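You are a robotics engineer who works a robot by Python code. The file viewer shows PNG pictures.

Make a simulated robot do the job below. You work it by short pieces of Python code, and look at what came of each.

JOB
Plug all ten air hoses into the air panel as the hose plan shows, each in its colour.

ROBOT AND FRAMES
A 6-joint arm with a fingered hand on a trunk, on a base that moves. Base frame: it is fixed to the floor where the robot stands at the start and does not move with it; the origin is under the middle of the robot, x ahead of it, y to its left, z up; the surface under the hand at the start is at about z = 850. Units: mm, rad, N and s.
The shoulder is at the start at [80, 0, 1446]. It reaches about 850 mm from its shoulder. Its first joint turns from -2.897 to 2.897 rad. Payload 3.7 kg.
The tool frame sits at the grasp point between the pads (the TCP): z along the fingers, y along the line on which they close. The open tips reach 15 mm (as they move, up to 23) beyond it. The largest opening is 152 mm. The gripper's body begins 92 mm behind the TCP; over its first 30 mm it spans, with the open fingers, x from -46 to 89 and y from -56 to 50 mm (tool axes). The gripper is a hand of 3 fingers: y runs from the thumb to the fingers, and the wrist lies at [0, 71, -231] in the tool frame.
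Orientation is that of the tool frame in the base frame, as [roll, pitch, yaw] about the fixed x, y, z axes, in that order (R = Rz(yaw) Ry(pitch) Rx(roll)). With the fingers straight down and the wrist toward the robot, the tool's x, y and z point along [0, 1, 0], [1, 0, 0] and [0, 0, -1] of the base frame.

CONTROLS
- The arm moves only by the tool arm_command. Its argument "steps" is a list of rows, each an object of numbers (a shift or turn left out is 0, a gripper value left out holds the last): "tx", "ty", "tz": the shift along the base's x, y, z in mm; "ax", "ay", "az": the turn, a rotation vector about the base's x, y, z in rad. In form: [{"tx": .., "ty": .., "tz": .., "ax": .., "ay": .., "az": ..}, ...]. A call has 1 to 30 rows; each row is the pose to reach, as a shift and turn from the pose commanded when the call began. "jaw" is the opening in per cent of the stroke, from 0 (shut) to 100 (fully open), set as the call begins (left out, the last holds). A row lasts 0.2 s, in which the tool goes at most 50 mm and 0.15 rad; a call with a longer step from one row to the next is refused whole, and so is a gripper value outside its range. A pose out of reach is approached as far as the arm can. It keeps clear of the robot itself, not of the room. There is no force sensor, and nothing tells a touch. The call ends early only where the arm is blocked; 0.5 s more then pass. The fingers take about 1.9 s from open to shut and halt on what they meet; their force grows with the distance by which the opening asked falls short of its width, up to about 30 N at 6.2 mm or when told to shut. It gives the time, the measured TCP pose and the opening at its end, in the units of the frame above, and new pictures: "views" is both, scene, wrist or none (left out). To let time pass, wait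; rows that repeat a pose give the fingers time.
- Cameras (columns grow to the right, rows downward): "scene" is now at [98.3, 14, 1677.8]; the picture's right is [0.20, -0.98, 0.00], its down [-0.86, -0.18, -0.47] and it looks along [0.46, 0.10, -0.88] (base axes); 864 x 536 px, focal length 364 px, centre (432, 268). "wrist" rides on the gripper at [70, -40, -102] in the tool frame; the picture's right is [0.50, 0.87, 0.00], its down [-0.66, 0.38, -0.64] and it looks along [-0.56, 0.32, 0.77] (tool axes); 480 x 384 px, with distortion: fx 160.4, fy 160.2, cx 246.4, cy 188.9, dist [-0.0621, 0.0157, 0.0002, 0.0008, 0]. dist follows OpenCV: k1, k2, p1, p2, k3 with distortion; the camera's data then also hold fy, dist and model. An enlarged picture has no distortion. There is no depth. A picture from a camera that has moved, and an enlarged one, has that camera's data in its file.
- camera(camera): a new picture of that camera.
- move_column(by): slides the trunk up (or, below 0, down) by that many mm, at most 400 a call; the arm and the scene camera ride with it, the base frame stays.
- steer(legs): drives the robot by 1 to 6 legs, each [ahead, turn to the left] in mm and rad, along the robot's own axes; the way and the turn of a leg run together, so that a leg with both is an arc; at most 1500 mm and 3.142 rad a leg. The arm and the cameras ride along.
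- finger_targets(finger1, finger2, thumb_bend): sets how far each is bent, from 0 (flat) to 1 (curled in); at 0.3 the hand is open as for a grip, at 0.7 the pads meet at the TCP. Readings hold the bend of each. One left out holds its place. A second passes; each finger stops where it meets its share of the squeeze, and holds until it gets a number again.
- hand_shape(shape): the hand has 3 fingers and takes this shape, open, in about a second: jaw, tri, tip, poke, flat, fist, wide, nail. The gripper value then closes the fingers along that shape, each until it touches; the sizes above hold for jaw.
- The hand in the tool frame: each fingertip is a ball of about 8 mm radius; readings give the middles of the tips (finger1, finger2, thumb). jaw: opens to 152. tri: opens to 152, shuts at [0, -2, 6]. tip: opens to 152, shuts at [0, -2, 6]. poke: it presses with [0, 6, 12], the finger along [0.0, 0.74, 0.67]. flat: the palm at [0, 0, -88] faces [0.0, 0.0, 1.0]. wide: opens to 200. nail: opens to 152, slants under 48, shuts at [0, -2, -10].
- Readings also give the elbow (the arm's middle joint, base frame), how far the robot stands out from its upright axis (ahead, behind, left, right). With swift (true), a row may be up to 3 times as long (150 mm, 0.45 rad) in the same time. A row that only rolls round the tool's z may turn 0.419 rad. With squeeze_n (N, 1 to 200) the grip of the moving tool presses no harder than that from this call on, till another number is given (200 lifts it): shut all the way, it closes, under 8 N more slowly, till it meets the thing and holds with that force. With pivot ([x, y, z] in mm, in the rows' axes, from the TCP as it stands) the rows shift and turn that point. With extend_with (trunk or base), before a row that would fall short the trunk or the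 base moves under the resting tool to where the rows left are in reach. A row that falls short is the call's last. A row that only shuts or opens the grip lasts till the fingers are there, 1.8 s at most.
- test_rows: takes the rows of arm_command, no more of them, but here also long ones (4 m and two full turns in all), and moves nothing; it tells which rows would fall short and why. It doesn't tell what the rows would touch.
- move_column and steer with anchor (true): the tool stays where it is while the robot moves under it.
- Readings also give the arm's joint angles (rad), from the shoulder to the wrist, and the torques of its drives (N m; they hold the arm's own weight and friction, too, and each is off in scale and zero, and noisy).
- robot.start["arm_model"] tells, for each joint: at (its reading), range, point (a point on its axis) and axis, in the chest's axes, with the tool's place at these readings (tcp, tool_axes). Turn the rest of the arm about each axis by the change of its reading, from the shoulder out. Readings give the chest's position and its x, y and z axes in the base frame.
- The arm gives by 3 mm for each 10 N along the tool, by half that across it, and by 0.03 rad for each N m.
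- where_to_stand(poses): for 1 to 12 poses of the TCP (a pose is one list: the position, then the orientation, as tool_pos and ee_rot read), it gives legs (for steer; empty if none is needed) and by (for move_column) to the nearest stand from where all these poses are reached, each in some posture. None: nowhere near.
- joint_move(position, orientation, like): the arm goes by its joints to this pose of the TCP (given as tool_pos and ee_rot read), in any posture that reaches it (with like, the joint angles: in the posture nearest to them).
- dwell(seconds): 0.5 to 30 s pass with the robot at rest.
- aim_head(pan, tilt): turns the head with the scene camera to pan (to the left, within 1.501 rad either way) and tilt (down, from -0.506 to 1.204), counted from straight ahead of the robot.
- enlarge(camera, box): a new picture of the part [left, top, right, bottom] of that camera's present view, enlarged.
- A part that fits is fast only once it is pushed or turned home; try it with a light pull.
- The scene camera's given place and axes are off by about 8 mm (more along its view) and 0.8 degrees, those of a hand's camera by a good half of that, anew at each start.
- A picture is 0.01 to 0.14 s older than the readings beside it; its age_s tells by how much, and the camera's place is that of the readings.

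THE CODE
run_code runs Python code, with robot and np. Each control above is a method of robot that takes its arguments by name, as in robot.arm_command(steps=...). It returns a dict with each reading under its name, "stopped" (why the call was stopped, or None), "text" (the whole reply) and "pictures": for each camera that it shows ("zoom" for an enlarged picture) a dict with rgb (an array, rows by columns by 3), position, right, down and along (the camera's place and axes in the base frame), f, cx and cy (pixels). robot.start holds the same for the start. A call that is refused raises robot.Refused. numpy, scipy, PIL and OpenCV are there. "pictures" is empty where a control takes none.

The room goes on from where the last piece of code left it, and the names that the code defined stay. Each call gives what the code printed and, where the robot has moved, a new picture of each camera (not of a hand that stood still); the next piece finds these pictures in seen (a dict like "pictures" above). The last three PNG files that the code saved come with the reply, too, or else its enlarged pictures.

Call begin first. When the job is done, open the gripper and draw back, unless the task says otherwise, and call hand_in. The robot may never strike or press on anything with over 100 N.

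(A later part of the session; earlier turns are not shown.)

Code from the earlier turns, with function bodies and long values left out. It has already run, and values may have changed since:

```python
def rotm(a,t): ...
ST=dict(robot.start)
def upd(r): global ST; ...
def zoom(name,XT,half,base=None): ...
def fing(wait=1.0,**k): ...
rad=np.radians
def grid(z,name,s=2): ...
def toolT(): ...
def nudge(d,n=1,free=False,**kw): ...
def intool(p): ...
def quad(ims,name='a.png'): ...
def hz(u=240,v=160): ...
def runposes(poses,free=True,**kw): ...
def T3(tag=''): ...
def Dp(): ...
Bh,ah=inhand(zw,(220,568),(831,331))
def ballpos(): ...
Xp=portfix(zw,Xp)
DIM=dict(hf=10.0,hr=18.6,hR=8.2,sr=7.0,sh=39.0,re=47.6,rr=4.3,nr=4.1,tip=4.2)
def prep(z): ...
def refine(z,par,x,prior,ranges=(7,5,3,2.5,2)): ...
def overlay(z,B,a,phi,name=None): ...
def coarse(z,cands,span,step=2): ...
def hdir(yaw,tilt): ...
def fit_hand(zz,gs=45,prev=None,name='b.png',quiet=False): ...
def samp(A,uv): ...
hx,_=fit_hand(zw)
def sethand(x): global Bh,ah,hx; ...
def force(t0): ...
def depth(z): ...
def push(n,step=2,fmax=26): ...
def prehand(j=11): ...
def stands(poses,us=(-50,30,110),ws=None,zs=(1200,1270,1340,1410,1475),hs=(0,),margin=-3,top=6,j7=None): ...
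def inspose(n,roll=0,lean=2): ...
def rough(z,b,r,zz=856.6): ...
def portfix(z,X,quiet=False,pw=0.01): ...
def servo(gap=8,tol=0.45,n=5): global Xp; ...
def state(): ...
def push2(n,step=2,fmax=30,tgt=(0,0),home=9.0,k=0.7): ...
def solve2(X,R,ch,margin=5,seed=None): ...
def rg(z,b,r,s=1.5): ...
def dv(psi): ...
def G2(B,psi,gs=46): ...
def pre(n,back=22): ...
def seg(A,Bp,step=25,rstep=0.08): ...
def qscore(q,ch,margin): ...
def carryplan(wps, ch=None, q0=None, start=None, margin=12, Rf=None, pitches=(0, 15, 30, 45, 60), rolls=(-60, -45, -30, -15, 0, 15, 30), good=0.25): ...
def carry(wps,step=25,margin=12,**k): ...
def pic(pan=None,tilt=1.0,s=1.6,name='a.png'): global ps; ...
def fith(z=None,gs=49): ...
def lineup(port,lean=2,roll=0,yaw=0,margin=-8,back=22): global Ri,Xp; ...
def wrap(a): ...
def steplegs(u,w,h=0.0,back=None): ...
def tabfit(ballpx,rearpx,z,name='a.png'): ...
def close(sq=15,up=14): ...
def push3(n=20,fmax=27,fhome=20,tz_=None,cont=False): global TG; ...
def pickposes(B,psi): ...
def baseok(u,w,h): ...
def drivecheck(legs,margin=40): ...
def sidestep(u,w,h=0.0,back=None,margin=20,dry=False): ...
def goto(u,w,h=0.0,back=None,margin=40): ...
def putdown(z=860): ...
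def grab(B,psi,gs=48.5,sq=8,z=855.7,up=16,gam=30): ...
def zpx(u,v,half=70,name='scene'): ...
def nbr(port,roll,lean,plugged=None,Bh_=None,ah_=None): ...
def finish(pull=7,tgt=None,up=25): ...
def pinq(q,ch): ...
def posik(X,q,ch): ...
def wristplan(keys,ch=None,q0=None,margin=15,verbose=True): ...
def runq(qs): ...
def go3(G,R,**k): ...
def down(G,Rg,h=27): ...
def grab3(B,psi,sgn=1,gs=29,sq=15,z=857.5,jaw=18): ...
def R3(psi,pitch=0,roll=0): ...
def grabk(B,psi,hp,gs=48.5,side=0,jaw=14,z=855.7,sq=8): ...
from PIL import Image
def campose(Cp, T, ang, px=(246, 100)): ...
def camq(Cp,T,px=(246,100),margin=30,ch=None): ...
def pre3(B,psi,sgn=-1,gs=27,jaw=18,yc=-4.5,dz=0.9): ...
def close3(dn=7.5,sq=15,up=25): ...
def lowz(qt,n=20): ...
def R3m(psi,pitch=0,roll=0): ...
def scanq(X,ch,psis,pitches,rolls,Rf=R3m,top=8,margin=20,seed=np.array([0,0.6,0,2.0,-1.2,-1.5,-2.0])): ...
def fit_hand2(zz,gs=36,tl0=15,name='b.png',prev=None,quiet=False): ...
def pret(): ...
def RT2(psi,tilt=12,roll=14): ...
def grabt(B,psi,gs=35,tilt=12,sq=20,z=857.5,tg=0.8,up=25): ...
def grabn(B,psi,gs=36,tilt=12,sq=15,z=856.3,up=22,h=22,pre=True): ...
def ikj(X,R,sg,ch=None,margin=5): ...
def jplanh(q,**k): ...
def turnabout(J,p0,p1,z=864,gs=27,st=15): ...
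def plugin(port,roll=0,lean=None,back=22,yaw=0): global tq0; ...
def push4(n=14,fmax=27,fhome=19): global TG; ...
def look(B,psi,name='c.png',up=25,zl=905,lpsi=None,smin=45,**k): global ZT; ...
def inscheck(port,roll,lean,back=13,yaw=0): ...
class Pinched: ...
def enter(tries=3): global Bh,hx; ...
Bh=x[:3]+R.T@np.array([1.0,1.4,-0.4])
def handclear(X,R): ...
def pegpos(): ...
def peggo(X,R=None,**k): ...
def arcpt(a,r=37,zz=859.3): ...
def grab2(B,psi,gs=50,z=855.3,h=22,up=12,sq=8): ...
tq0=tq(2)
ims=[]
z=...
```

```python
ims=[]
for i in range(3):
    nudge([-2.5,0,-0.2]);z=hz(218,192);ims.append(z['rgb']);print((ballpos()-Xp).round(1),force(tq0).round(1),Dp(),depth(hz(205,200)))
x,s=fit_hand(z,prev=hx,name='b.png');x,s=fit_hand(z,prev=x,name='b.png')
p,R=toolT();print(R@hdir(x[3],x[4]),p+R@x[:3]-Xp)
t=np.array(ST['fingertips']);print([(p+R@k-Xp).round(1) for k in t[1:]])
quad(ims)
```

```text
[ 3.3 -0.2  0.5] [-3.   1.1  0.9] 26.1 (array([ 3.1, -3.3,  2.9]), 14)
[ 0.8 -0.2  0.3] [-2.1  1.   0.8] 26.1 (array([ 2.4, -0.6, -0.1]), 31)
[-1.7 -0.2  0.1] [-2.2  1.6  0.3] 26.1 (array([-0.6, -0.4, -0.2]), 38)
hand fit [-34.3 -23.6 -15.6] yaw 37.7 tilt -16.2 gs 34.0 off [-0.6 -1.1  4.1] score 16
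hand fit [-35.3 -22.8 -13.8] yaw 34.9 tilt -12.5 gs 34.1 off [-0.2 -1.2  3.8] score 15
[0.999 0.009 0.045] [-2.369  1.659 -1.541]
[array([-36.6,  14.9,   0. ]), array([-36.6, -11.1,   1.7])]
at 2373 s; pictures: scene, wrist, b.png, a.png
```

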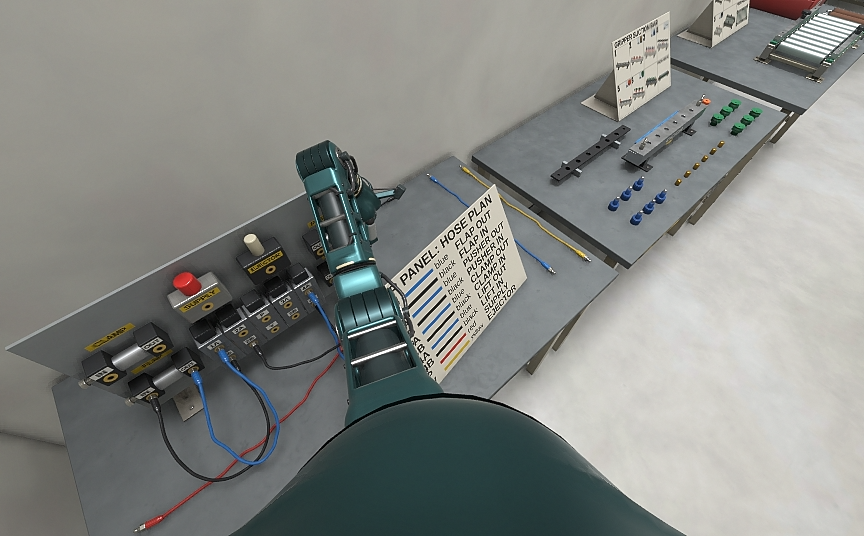

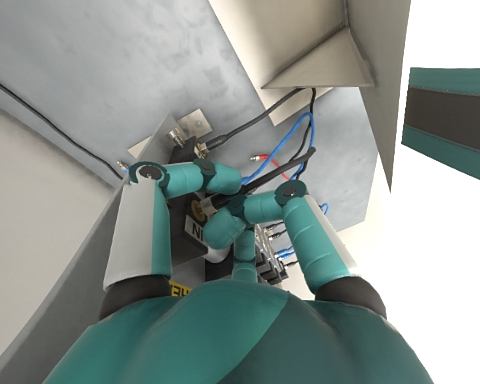

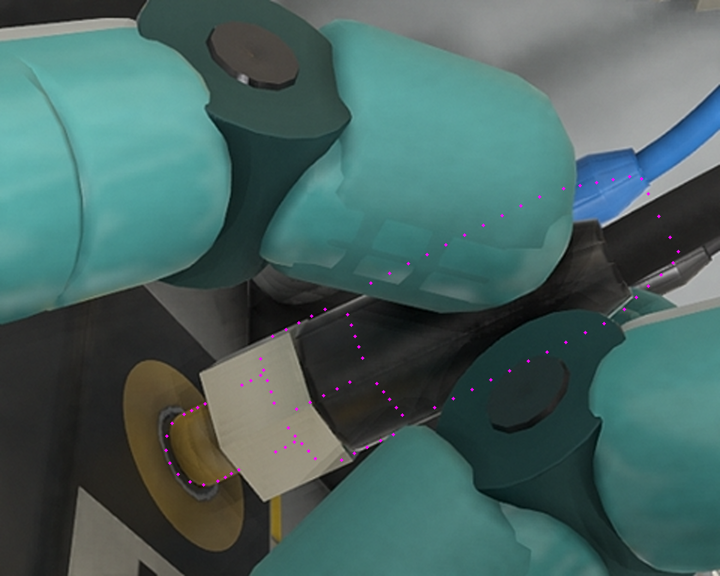

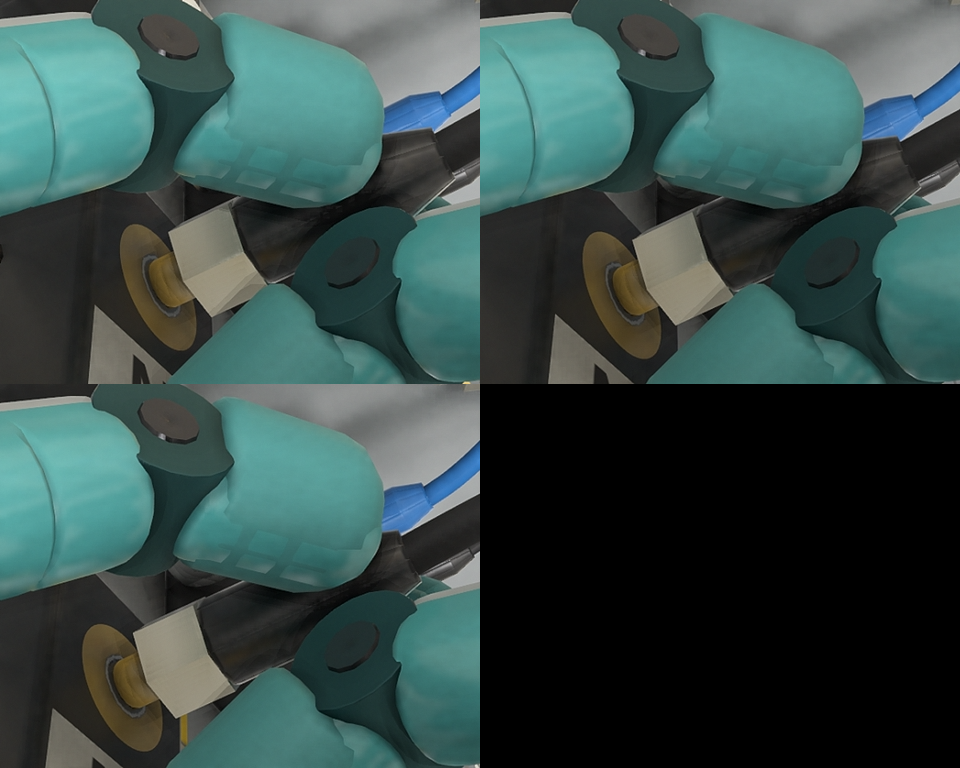

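```python
p,R=toolT();t=np.array(ST['fingertips']);Mw=p+R@((t[1]+t[2])/2)
poses=[]
for k in (1,2,3,4):
    Rk=rotm(np.array([0,1.,0]),rad(-2.5*k));poses.append((Mw+Rk@(p-Mw),Rk@R))
runposes(poses,free=False)
ims=[hz(218,192)['rgb']]
for i in range(3):
    nudge([-2.5,0,0]);z=hz(218,192);ims.append(z['rgb']);print(force(tq0).round(1),Dp())
p,R=toolT();t=np.array(ST['fingertips']);print([(p+R@k-Xp).round(1) for k in t[1:]])
Bt=R.T@(Xp+[6,0,0]-p);a=R.T@np.array([1.,0,0.03]);best=None
for ph in (0,0.26,0.52,0.79):
    x,s=fit_hand(z,prev=np.r_[Bt,np.arctan2(-a[1],-a[0]),np.arcsin(a[2]),ph],name=None)
    if best is None or s>best[1]: best=(x,s)
x,s=fit_hand(z,prev=best[0]);print(R@hdir(x[3],x[4]),p+R@x[:3]-Xp)
quad(ims)
```

```text
[-0.3  0.6  0. ] 24.6
[0.1 0.3 0.1] 24.7
[ 1.1  0.3 -0.9] 22.1
[array([-46.4,  13.4,   1.2]), array([-46.1,  -8.7,   1.8])]
hand fit [-47.2 -34.9 -10.7] yaw 39.5 tilt -4.7 gs 52.9 off [-0.  -0.5  4.5] score 18
hand fit [-48.5 -34.3  -9.4] yaw 38.0 tilt -3.1 gs 53.6 off [ 0.1 -0.5  4.4] score 19
hand fit [-51.6 -34.3  -5.9] yaw 36.0 tilt 1.3 gs 56.4 off [ 0.3 -0.3  3.7] score 23
hand fit [-46.4 -35.5 -12.1] yaw 41.6 tilt -7.9 gs 52.6 off [-1.1 -0.   6. ] score 19
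hand fit [-62.  -31.    4.1] yaw 26.4 tilt 11.5 gs 64.9 off [ 1.4 -1.9  2. ] score 27
[ 0.965  0.189 -0.184] [ 16.373  12.418 -12.624]
at 2376 s; pictures: scene, wrist, b.png, a.png
```

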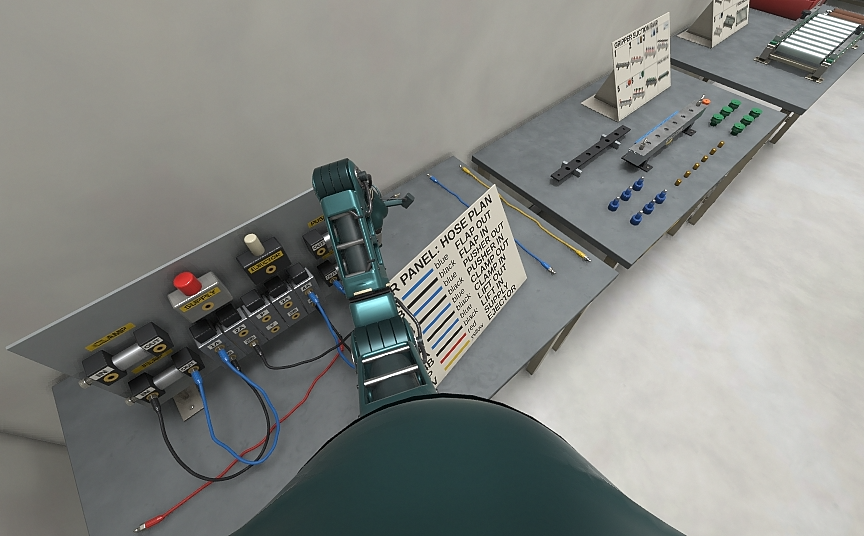

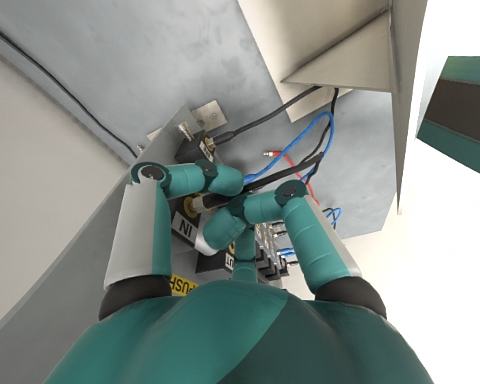

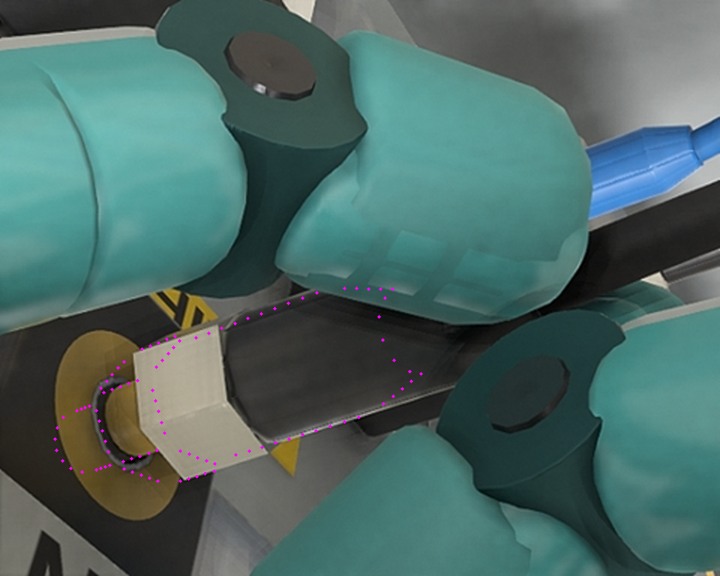

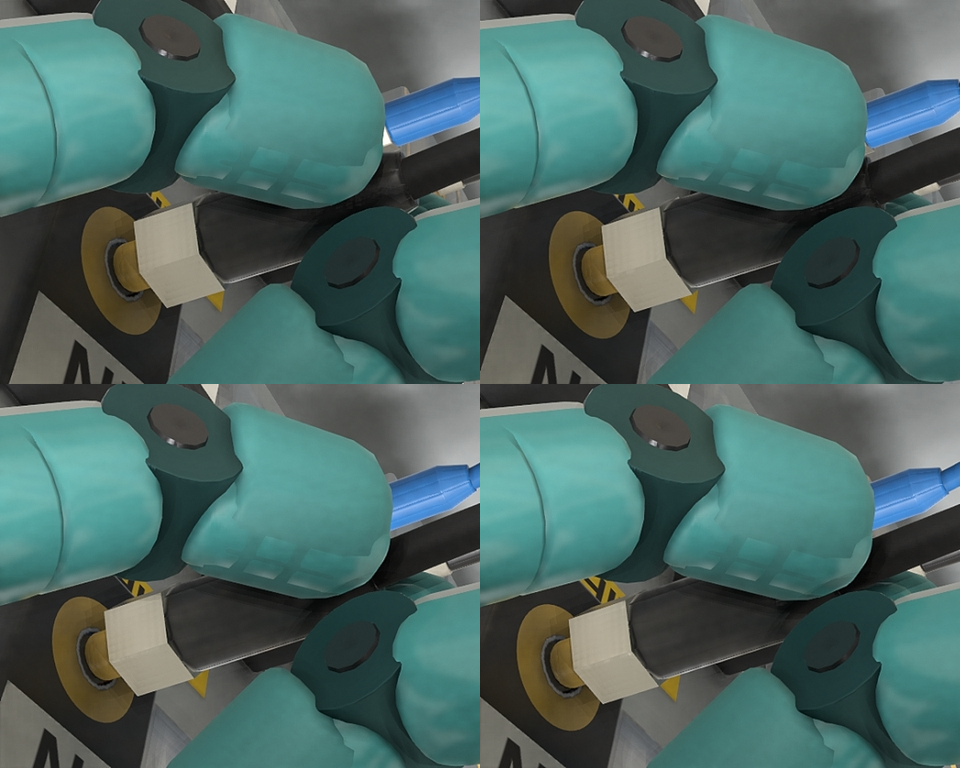

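```python
nudge([-2,0,0]);upd(robot.dwell(seconds=0.5));print(Dp())
upd(robot.arm_command(steps=[{'tz':0.01}]*5,squeeze_n=8));print(Dp(),force(tq0).round(1))
z=hz(205,200);X=portfix(z,Xp);print(X,Xp)
if X is not None and np.linalg.norm(X-Xp)<4: Xp=X
p,R=toolT();Bt=R.T@(Xp+[6,0,0]-p);a=R.T@np.array([1.,0,0.02])
x=np.r_[Bt,np.arctan2(-a[1],-a[0]),np.arcsin(a[2]),0.1];sethand(x);print(x.round(2))
zz=prep(intool(hz(218,192)));Image.fromarray(overlay(zz,Bh,ah,0.1)).resize((720,576)).save('b.png')
t=np.array(ST['fingertips']);print([(p+R@k-Xp).round(1) for k in t[1:]],depth(z))
```

```text
22.1
22.1 [ 0.8  0.1 -0.9]
ring [ 617.5  -29.3 1101.7] 35
[ 617.502  -29.341 1101.663] [ 617.4    -29.375 1102.958]
[-48.59 -35.21  -8.27   0.63  -0.02   0.1 ]
[array([-48.5,  13.4,   2.5]), array([-48.2,  -8.8,   3.1])] (array([ 6.2,  0.2, -0.1]), 41)
at 2378 s; pictures: scene, wrist, b.png
```

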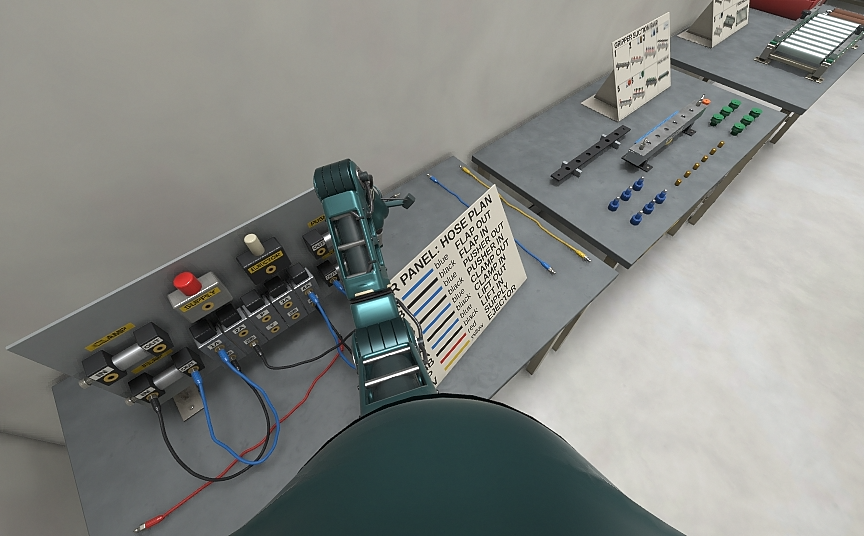

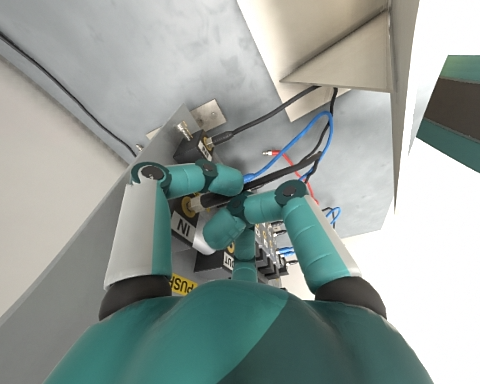

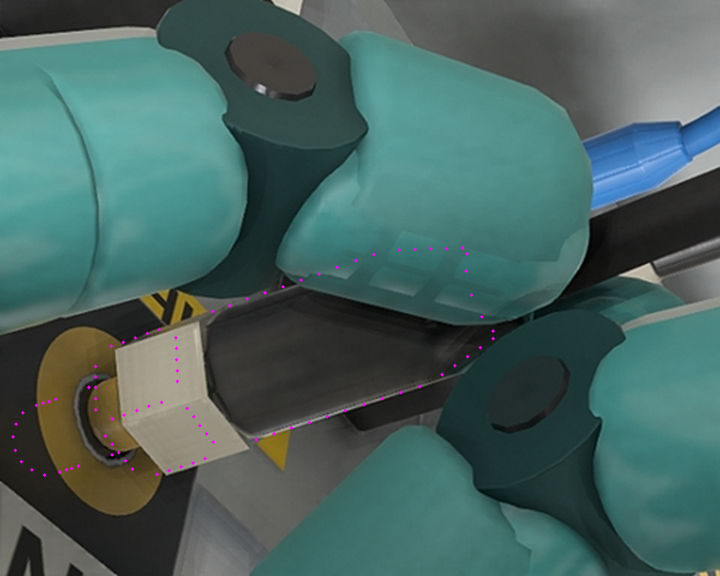

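```python
p,R=toolT();Bt=R.T@(Xp+[3.2,0,0]-p);a=R.T@np.array([1.,-0.015,0.02])
x=np.r_[Bt,np.arctan2(-a[1],-a[0]),np.arcsin(a[2]),0.1];sethand(x)
upd(robot.arm_command(steps=[{'tz':0.01}]*4,squeeze_n=14));print(Dp())
ok=push4(n=12,fmax=25,fhome=18)
```

```text
22.1
5:[4.9, -0.8, -0.3]/41 F2 D22.1
7:[6.1, -0.9, -0.4]/42 F2 D22.1
9:[7.7, -0.9, 0.6]/38 F2 D21.1
11:[9.0, -1.0, 0.6]/37 F5 D22.8
13:[10.1, -1.4, 0.6]/38 F7 D23.7
15:[11.6, -1.0, 1.0]/34 F7 D24.1
17:[12.7, -0.8, 0.9]/35 F9 D25.4
NOT home [-0.7  0.5]
at 2383 s; pictures: scene, wrist, a.png
```

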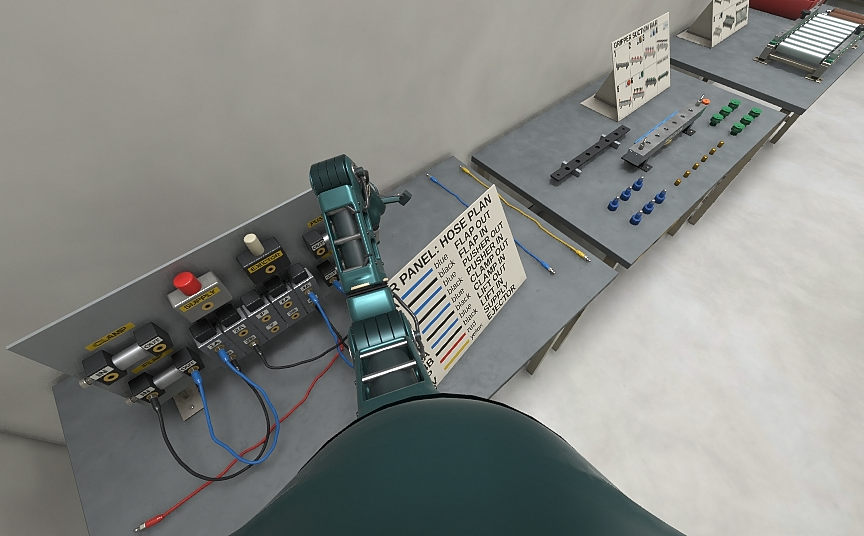

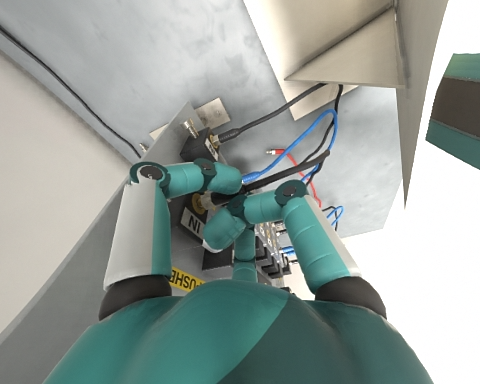

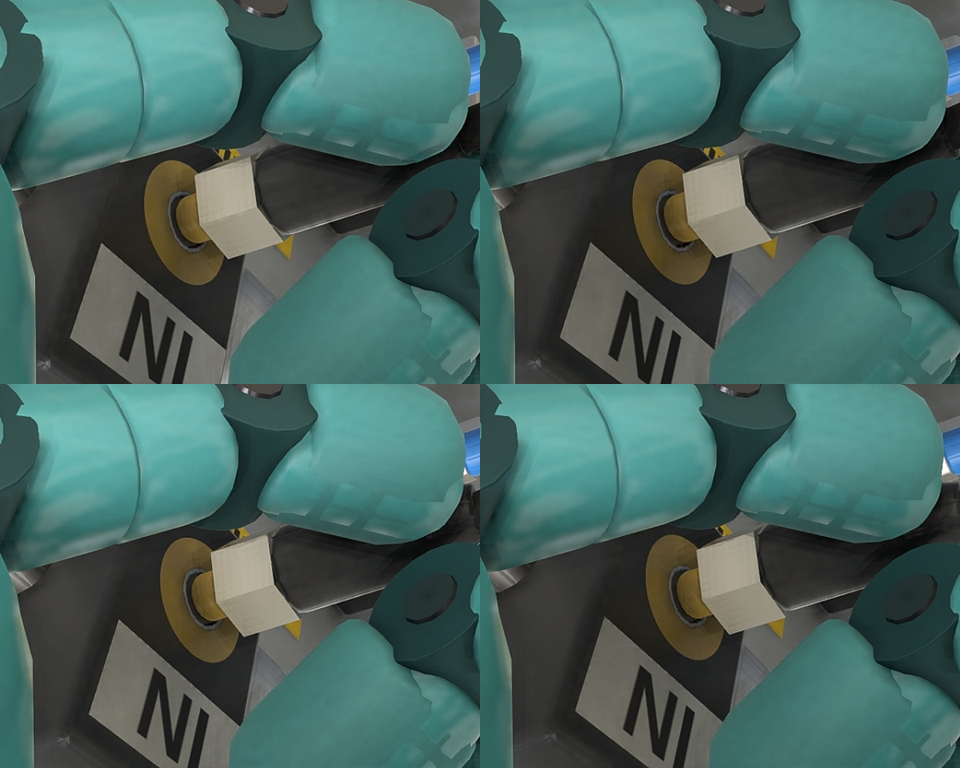

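```python
nudge([-5,0,0],2)
upd(robot.arm_command(steps=[{'tz':0.01}]*4,squeeze_n=2));print(Dp(),ST['bend'])
ims=[]
for i in range(8):
    nudge([-2,0,0]);z=hz(218,192);ims.append(z['rgb']);print((ballpos()-Xp).round(1),force(tq0).round(1),Dp(),depth(hz(205,200)),ST['bend'])
    if Dp()<20: break
quad(ims[-4:])
```

```text
25.5 [1.0, 0.72, 0.59]
[10.2  0.5  1.2] [ 0.6  0.7 -1. ] 25.1 (array([10.2,  0.2,  0.8]), 40) [1.0, 0.72, 0.94]
[8.2 0.5 1.2] [ 1.5  0.7 -1.4] 24.9 (array([7.6, 0.6, 0.6]), 39) [1.0, 0.72, 0.94]
[6.2 0.5 1.2] [-0.1 -0.2 -0.5] 22.6 (array([5.9, 0.5, 0.6]), 40) [1.0, 0.72, 0.94]
[4.2 0.5 1.2] [0.5 0.3 0.3] 22.6 (array([3.1, 0.4, 0.2]), 40) [1.0, 0.72, 0.94]
[2.2 0.5 1.2] [ 1.3  0.1 -0.7] 22.6 (array([1.4, 0.2, 1.1]), 41) [1.0, 0.72, 0.94]
[0.2 0.5 1.2] [ 0.7 -0.1 -1.4] 22.6 (array([0.3, 0.7, 0.8]), 41) [1.0, 0.72, 0.94]
[-1.8  0.5  1.2] [ 0.1  0.2 -1.1] 22.6 (array([-1.5,  0.5,  0.7]), 41) [1.0, 0.72, 0.94]
[-3.8  0.5  1.2] [ 0.7  0.1 -1.8] 22.6 (array([-4.5,  0.4,  0.2]), 37) [1.0, 0.72, 0.94]
at 2389 s; pictures: scene, wrist, a.png
```

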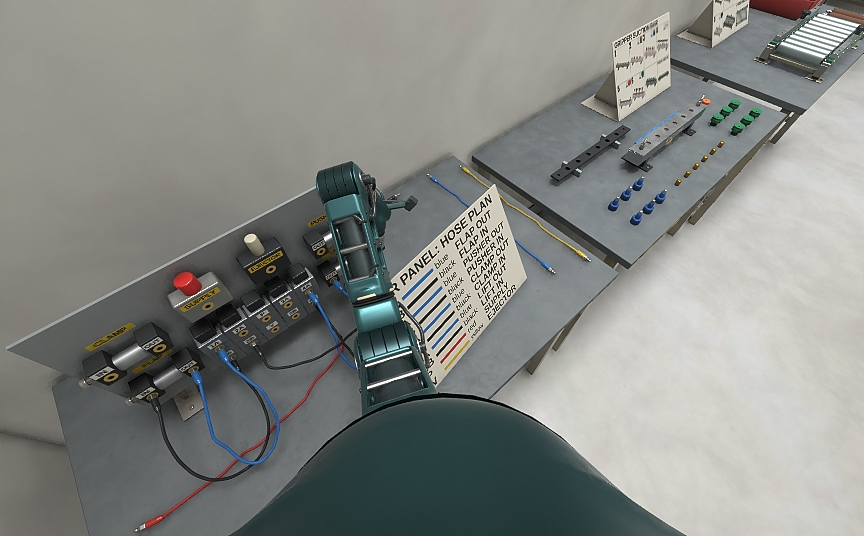

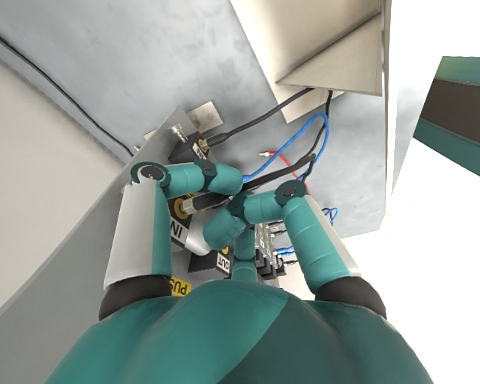

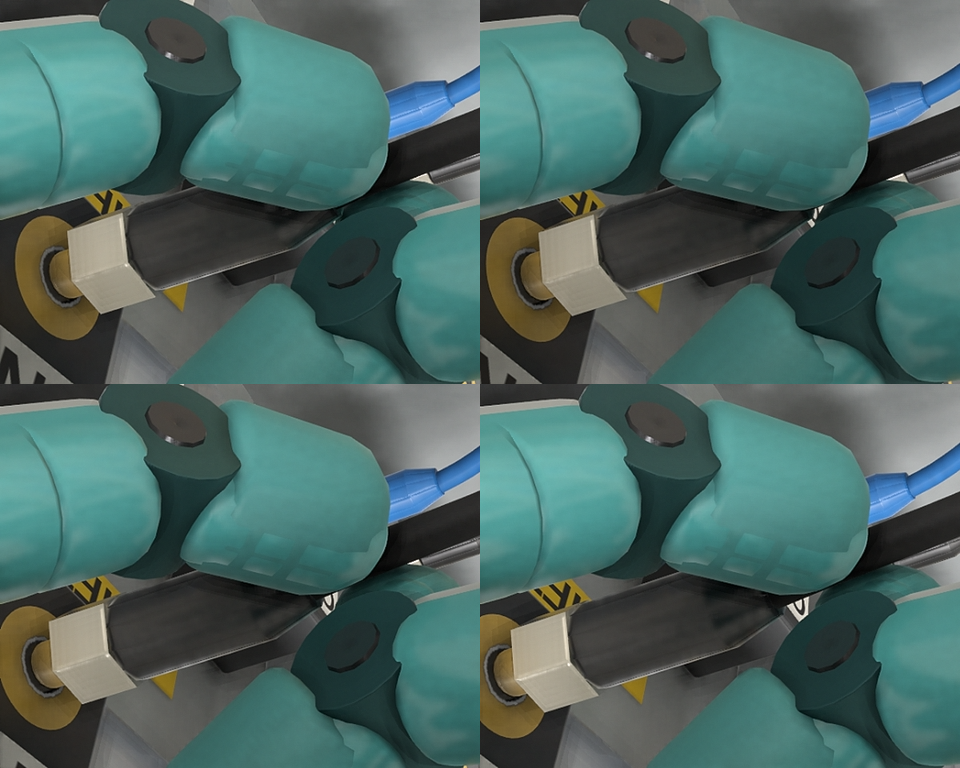

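```python
nudge([4,0,-0.5],2)
z=hz(205,200);X=portfix(z,Xp);p,R=toolT();t=np.array(ST['fingertips']);print([(p+R@k-X).round(1) for k in t[1:]],Dp())
zz=prep(intool(hz(218,192)))
def par2(x):
    a=R.T@np.array([1,x[1],x[2]]);a/=np.linalg.norm(a);return R.T@(X+[x[0],0,0]-p),a,x[3],DIM
best=None
for ph in (0,0.26,0.52,0.79):
    x,s,wt=refine(zz,par2,np.array([3.5,0,0.03,ph]),lambda x:np.r_[x[1]/0.1,x[2]/0.1],(9,6,4,3,2.5,2));print(x.round(2),round(s))
    if best is None or s>best[1]: best=(x,s)
B_,a_,ph_,_=par2(best[0]);Image.fromarray(overlay(zz,B_,a_,ph_)).resize((720,576)).save('b.png')
M=(t[1]+t[2])/2;Q=B_+a_*((M-B_)@a_);print('gs',(B_-M)@a_,'off',Q-M,R@(Q-M))
```

```text
ring [ 618.2  -29.3 1104.2] 39
[array([-52.5,  12.3,   0.8]), array([-50.8, -10.2,   0.6])] 22.6
[ 4.3  -0.05  0.06 -0.  ] 50
[ 4.29 -0.05  0.06 -0.  ] 49
[ 4.57 -0.06  0.07  0.16] 31
[ 4.3  -0.05  0.06  1.05] 50
gs 55.794866528660485 off [-1.049  0.874  4.16 ] [ 0.323  1.683 -4.029]
at 2390 s; pictures: scene, wrist, b.png
```

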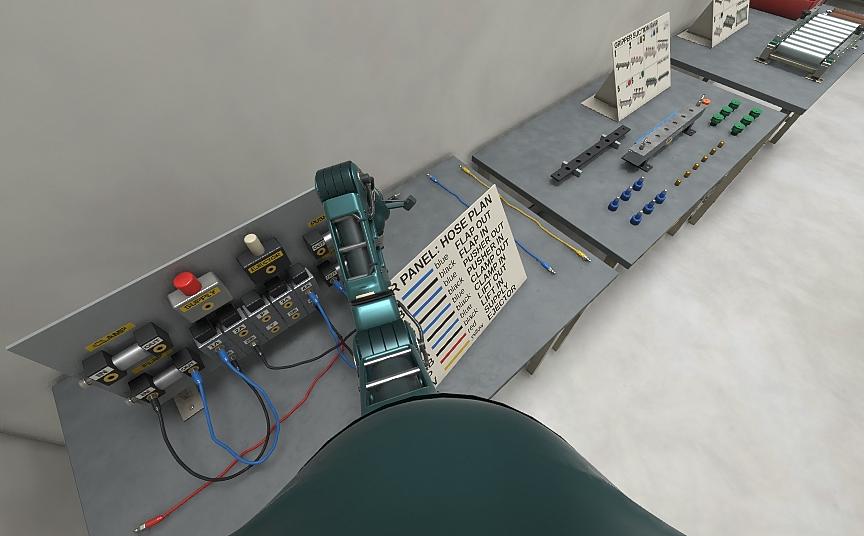

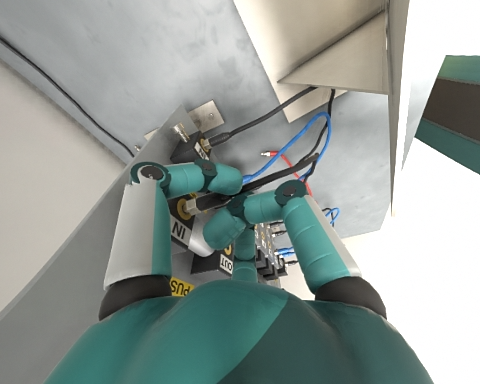

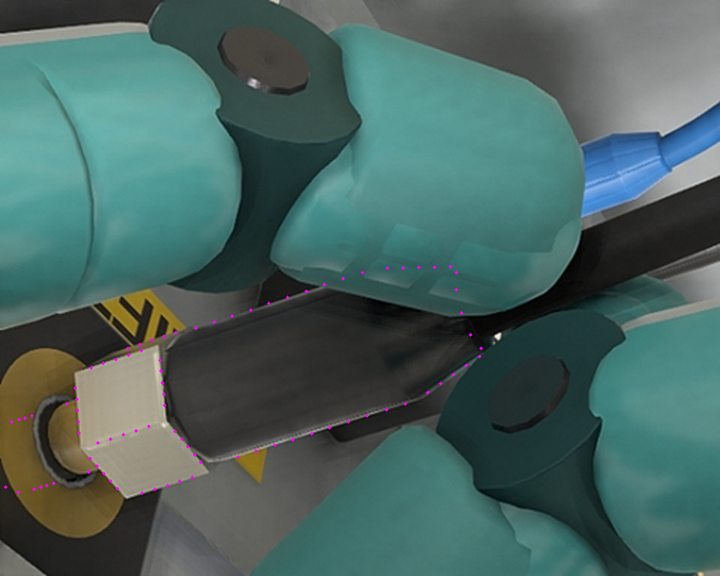

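```python
Xp=X
nudge([2,0.5,-1])
upd(robot.arm_command(steps=[{'tz':0.01}],jaw=0,squeeze_n=8));T3(Dp());upd(robot.finger_targets(finger1=1.0))
for i in range(4):
    fing(finger1=1.0,wait=0)
    if ST['bend'][0]>0.98: break
T3(Dp())
def fitin(d0=4,name='b.png'):
    global Xp
    z=hz(205,200);X=portfix(z,Xp,True);p,R=toolT();t=np.array(ST['fingertips']);zz=prep(intool(hz(218,192)))
    if X is None: X=Xp
    def par2(x):
        a=R.T@np.array([1,x[1],x[2]]);a/=np.linalg.norm(a);return R.T@(X+[x[0],0,0]-p),a,x[3],DIM
    best=None
    for ph in (0,0.26,0.52,0.79):
        x,s,wt=refine(zz,par2,np.array([d0,0,0.03,ph]),lambda x:np.r_[x[1]/0.1,x[2]/0.1],(9,6,4,3,2.5,2))
        if best is None or s>best[1]: best=(x,s)
    B_,a_,ph_,_=par2(best[0]);Image.fromarray(overlay(zz,B_,a_,ph_)).resize((720,576)).save(name)
    M=(t[1]+t[2])/2;Q=B_+a_*((M-B_)@a_);print('in',best[0].round(2),'score',round(best[1]),'gs',((B_-M)@a_).round(1),'off(world)',(R@(Q-M)).round(1),'ring',(X-Xp).round(1))
    return np.r_[B_,np.arctan2(-a_[1],-a_[0]),np.arcsin(a_[2]),ph_],X
x,X=fitin()
```

```text
19.6 2391.3 0.0 [0.84, 0.73, 0.62] [[-7.3, -5.6, -19.0], [-11.2, 5.8, -7.6], [0.2, -10.1, -6.8]]
18.1 2394.8 30.5 [1.0, 0.72, 0.64] [[-18.5, -11.3, -46.1], [-9.6, 6.1, -5.8], [0.4, -9.0, -5.7]]
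in [ 3.04  0.12 -0.03  0.23] score 23 gs 54.5 off(world) [ 1.  -7.2  5.3] ring [ 0.8  1.3 -1.6]
at 2395 s; pictures: scene, wrist, b.png
```

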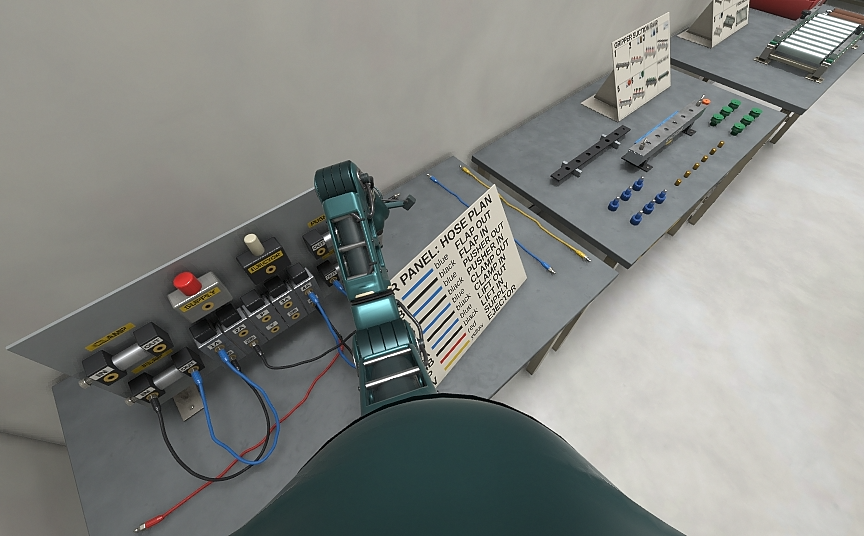

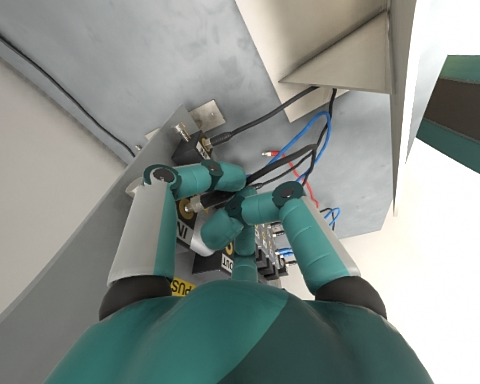

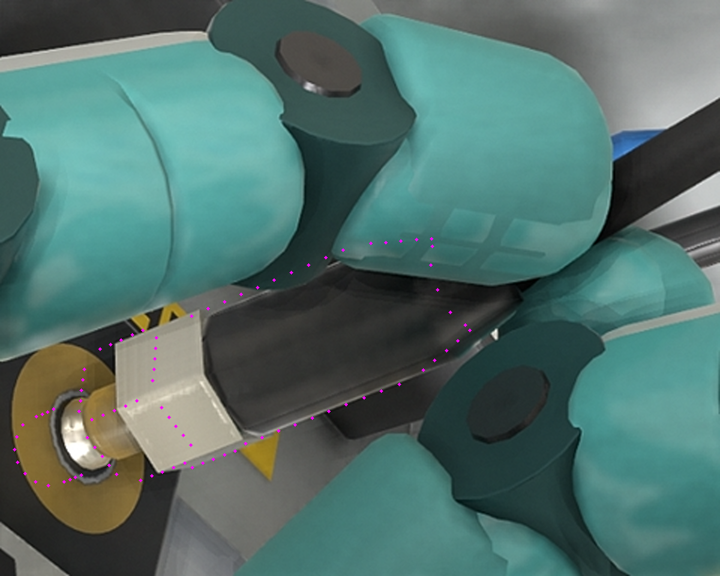

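```python
x,X=fitin(d0=-0.5,name='c.png')
x2,s=fit_hand(hz(218,192),prev=x);p,R=toolT();print(R@hdir(x2[3],x2[4]),p+R@x2[:3]-X)
```

```text
in [ 2.74 -0.09  0.19  0.29] score 47 gs 54.3 off(world) [ 1.6  3.6 -6.6] ring [ 0.8  1.2 -1.5]
hand fit [-46.1 -34.6 -10.9] yaw 39.6 tilt -9.9 gs 53.2 off [-1.1  0.3  4. ] score 50
[ 0.984 -0.069  0.167] [ 1.159 -1.379  1.293]
at 2395 s; pictures: c.png, b.png
```

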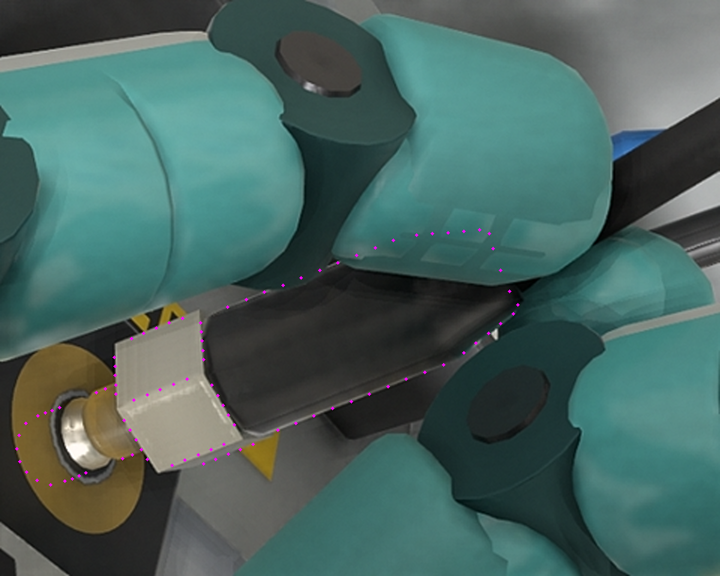

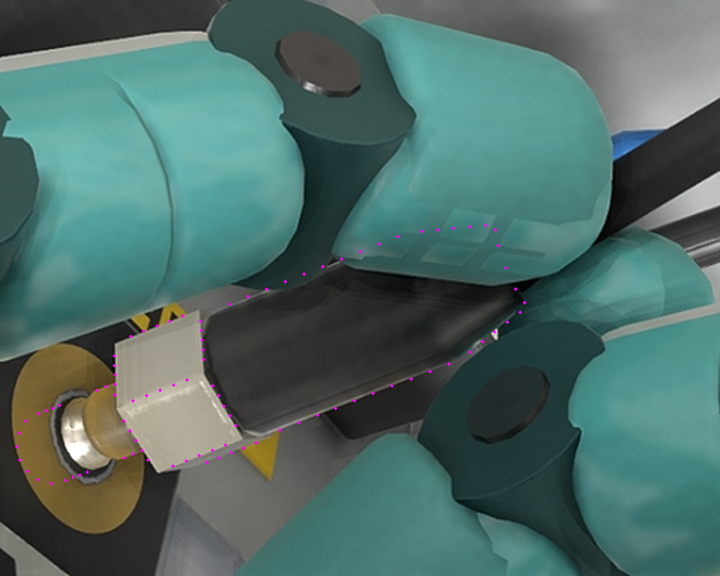

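```python
Xp=X;xm=(x+x2)/2;xm[5]=x2[5];sethand(xm)
p,R=toolT();Bw=p+R@Bh;poses=[]
for k in (1,2,3,4):
    Rk=rotm(np.array([0,0,1.]),rad(0.75*k))@rotm(np.array([0,1.,0]),rad(2.1*k));poses.append((Bw+Rk@(p-Bw)+[0.25*k,0,0],Rk@R))
print(poses[-1][1]@ah);runposes(poses,free=False)
x,X=fitin(d0=3);print(force(tq0).round(1),Dp())
```

```text
[ 0.999 -0.024  0.033]
in [ 3.06 -0.01  0.02  0.28] score 43 gs 53.7 off(world) [ 0.2  2.6 -5.8] ring [ 0.1  0.2 -0.8]
[1.  0.7 2.3] 18.0
at 2396 s; pictures: scene, wrist, b.png
```

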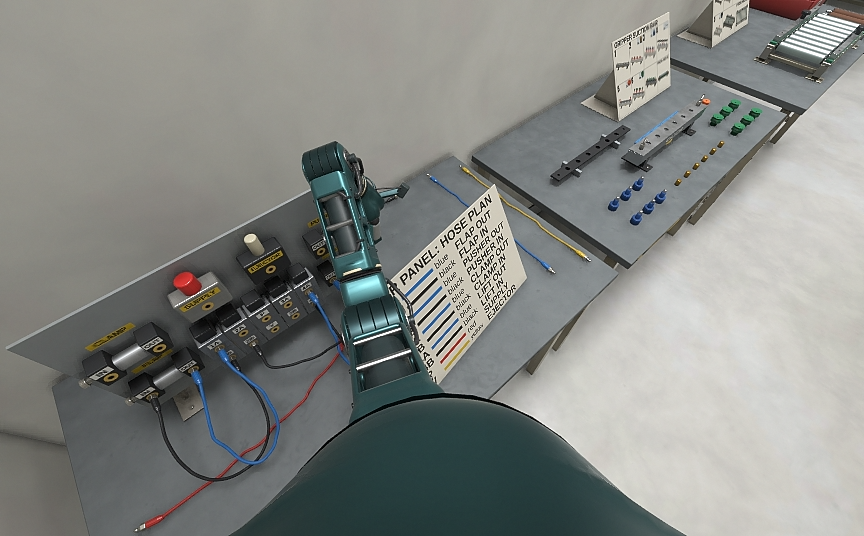

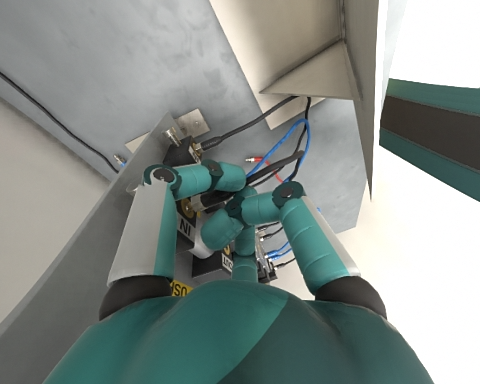

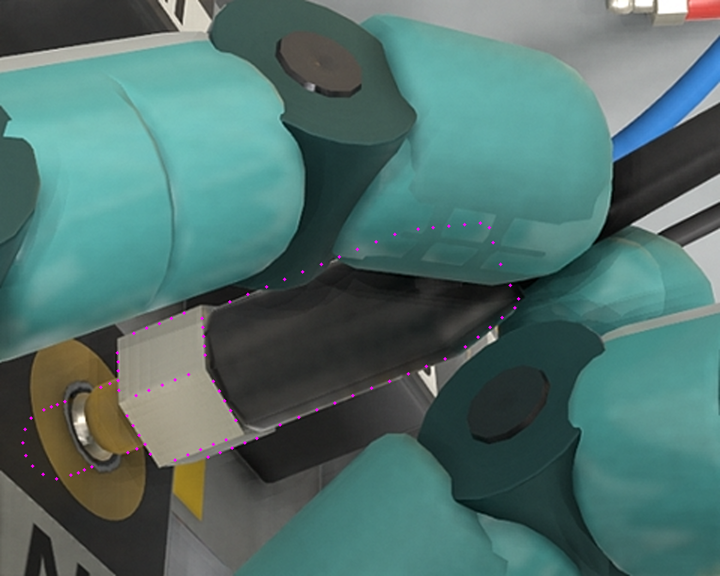

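```python
Xp=X;sethand(x)
ok=push4(n=12,fmax=25,fhome=18)
```

```text
5:[3.7, -0.7, 0.1]/38 F4 D18.0
7:[4.1, -0.3, 0.8]/32 F6 D18.0
9:[5.0, -0.3, -0.1]/36 F8 D18.0
11:[5.9, -0.5, 0.5]/30 F10 D18.0
13:[7.5, -0.4, 0.2]/30 F13 D17.6
15:[8.4, -0.1, 0.1]/29 F15 D17.6
17:[9.2, -0.1, 0.2]/29 F17 D17.6
19:None/None F15 D17.6
21:[13.2, -0.5, 1.1]/15 F18 D17.6
home [-0.5  0.7]
at 2402 s; pictures: scene, wrist, a.png
```

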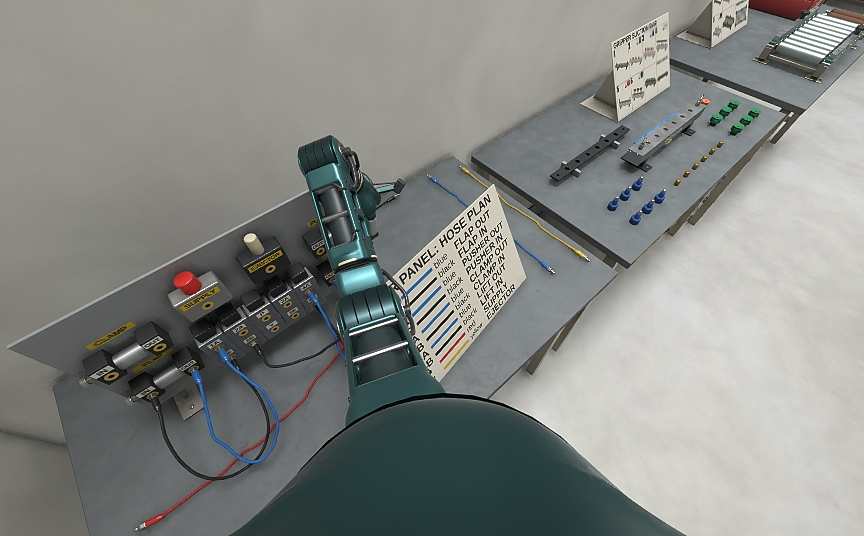

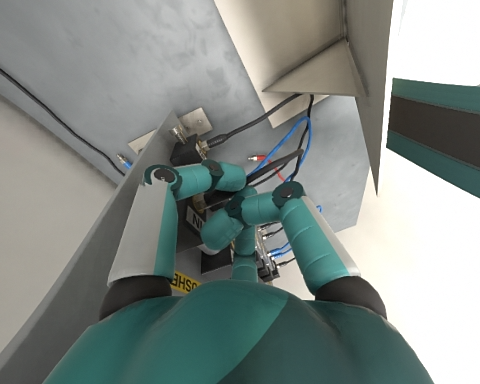

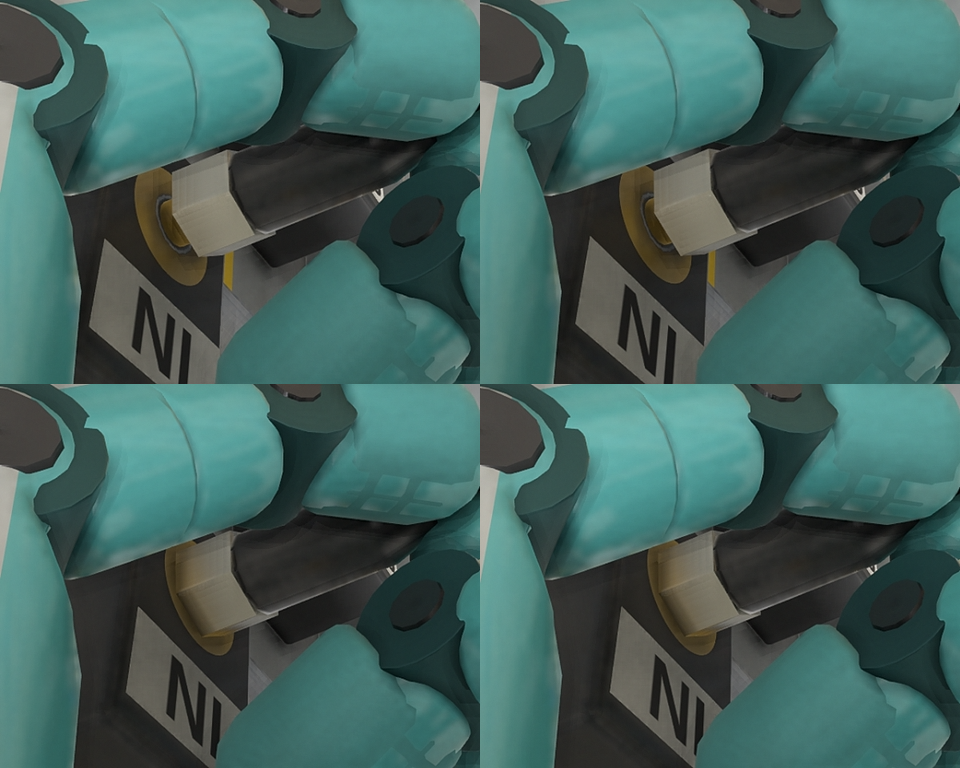

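```python
finish(up=30)
print(Dp(),ST['bend'])
```

```text
neutral (array([12. ,  0.1, -0.1]), 18) [ 6. -0.  1.]
pull 7.5 None [-6.  0.  2.] 17.6
46.2 [1.0, 0.6, 0.57]
at 2409 s; pictures: scene, wrist, a.png
```

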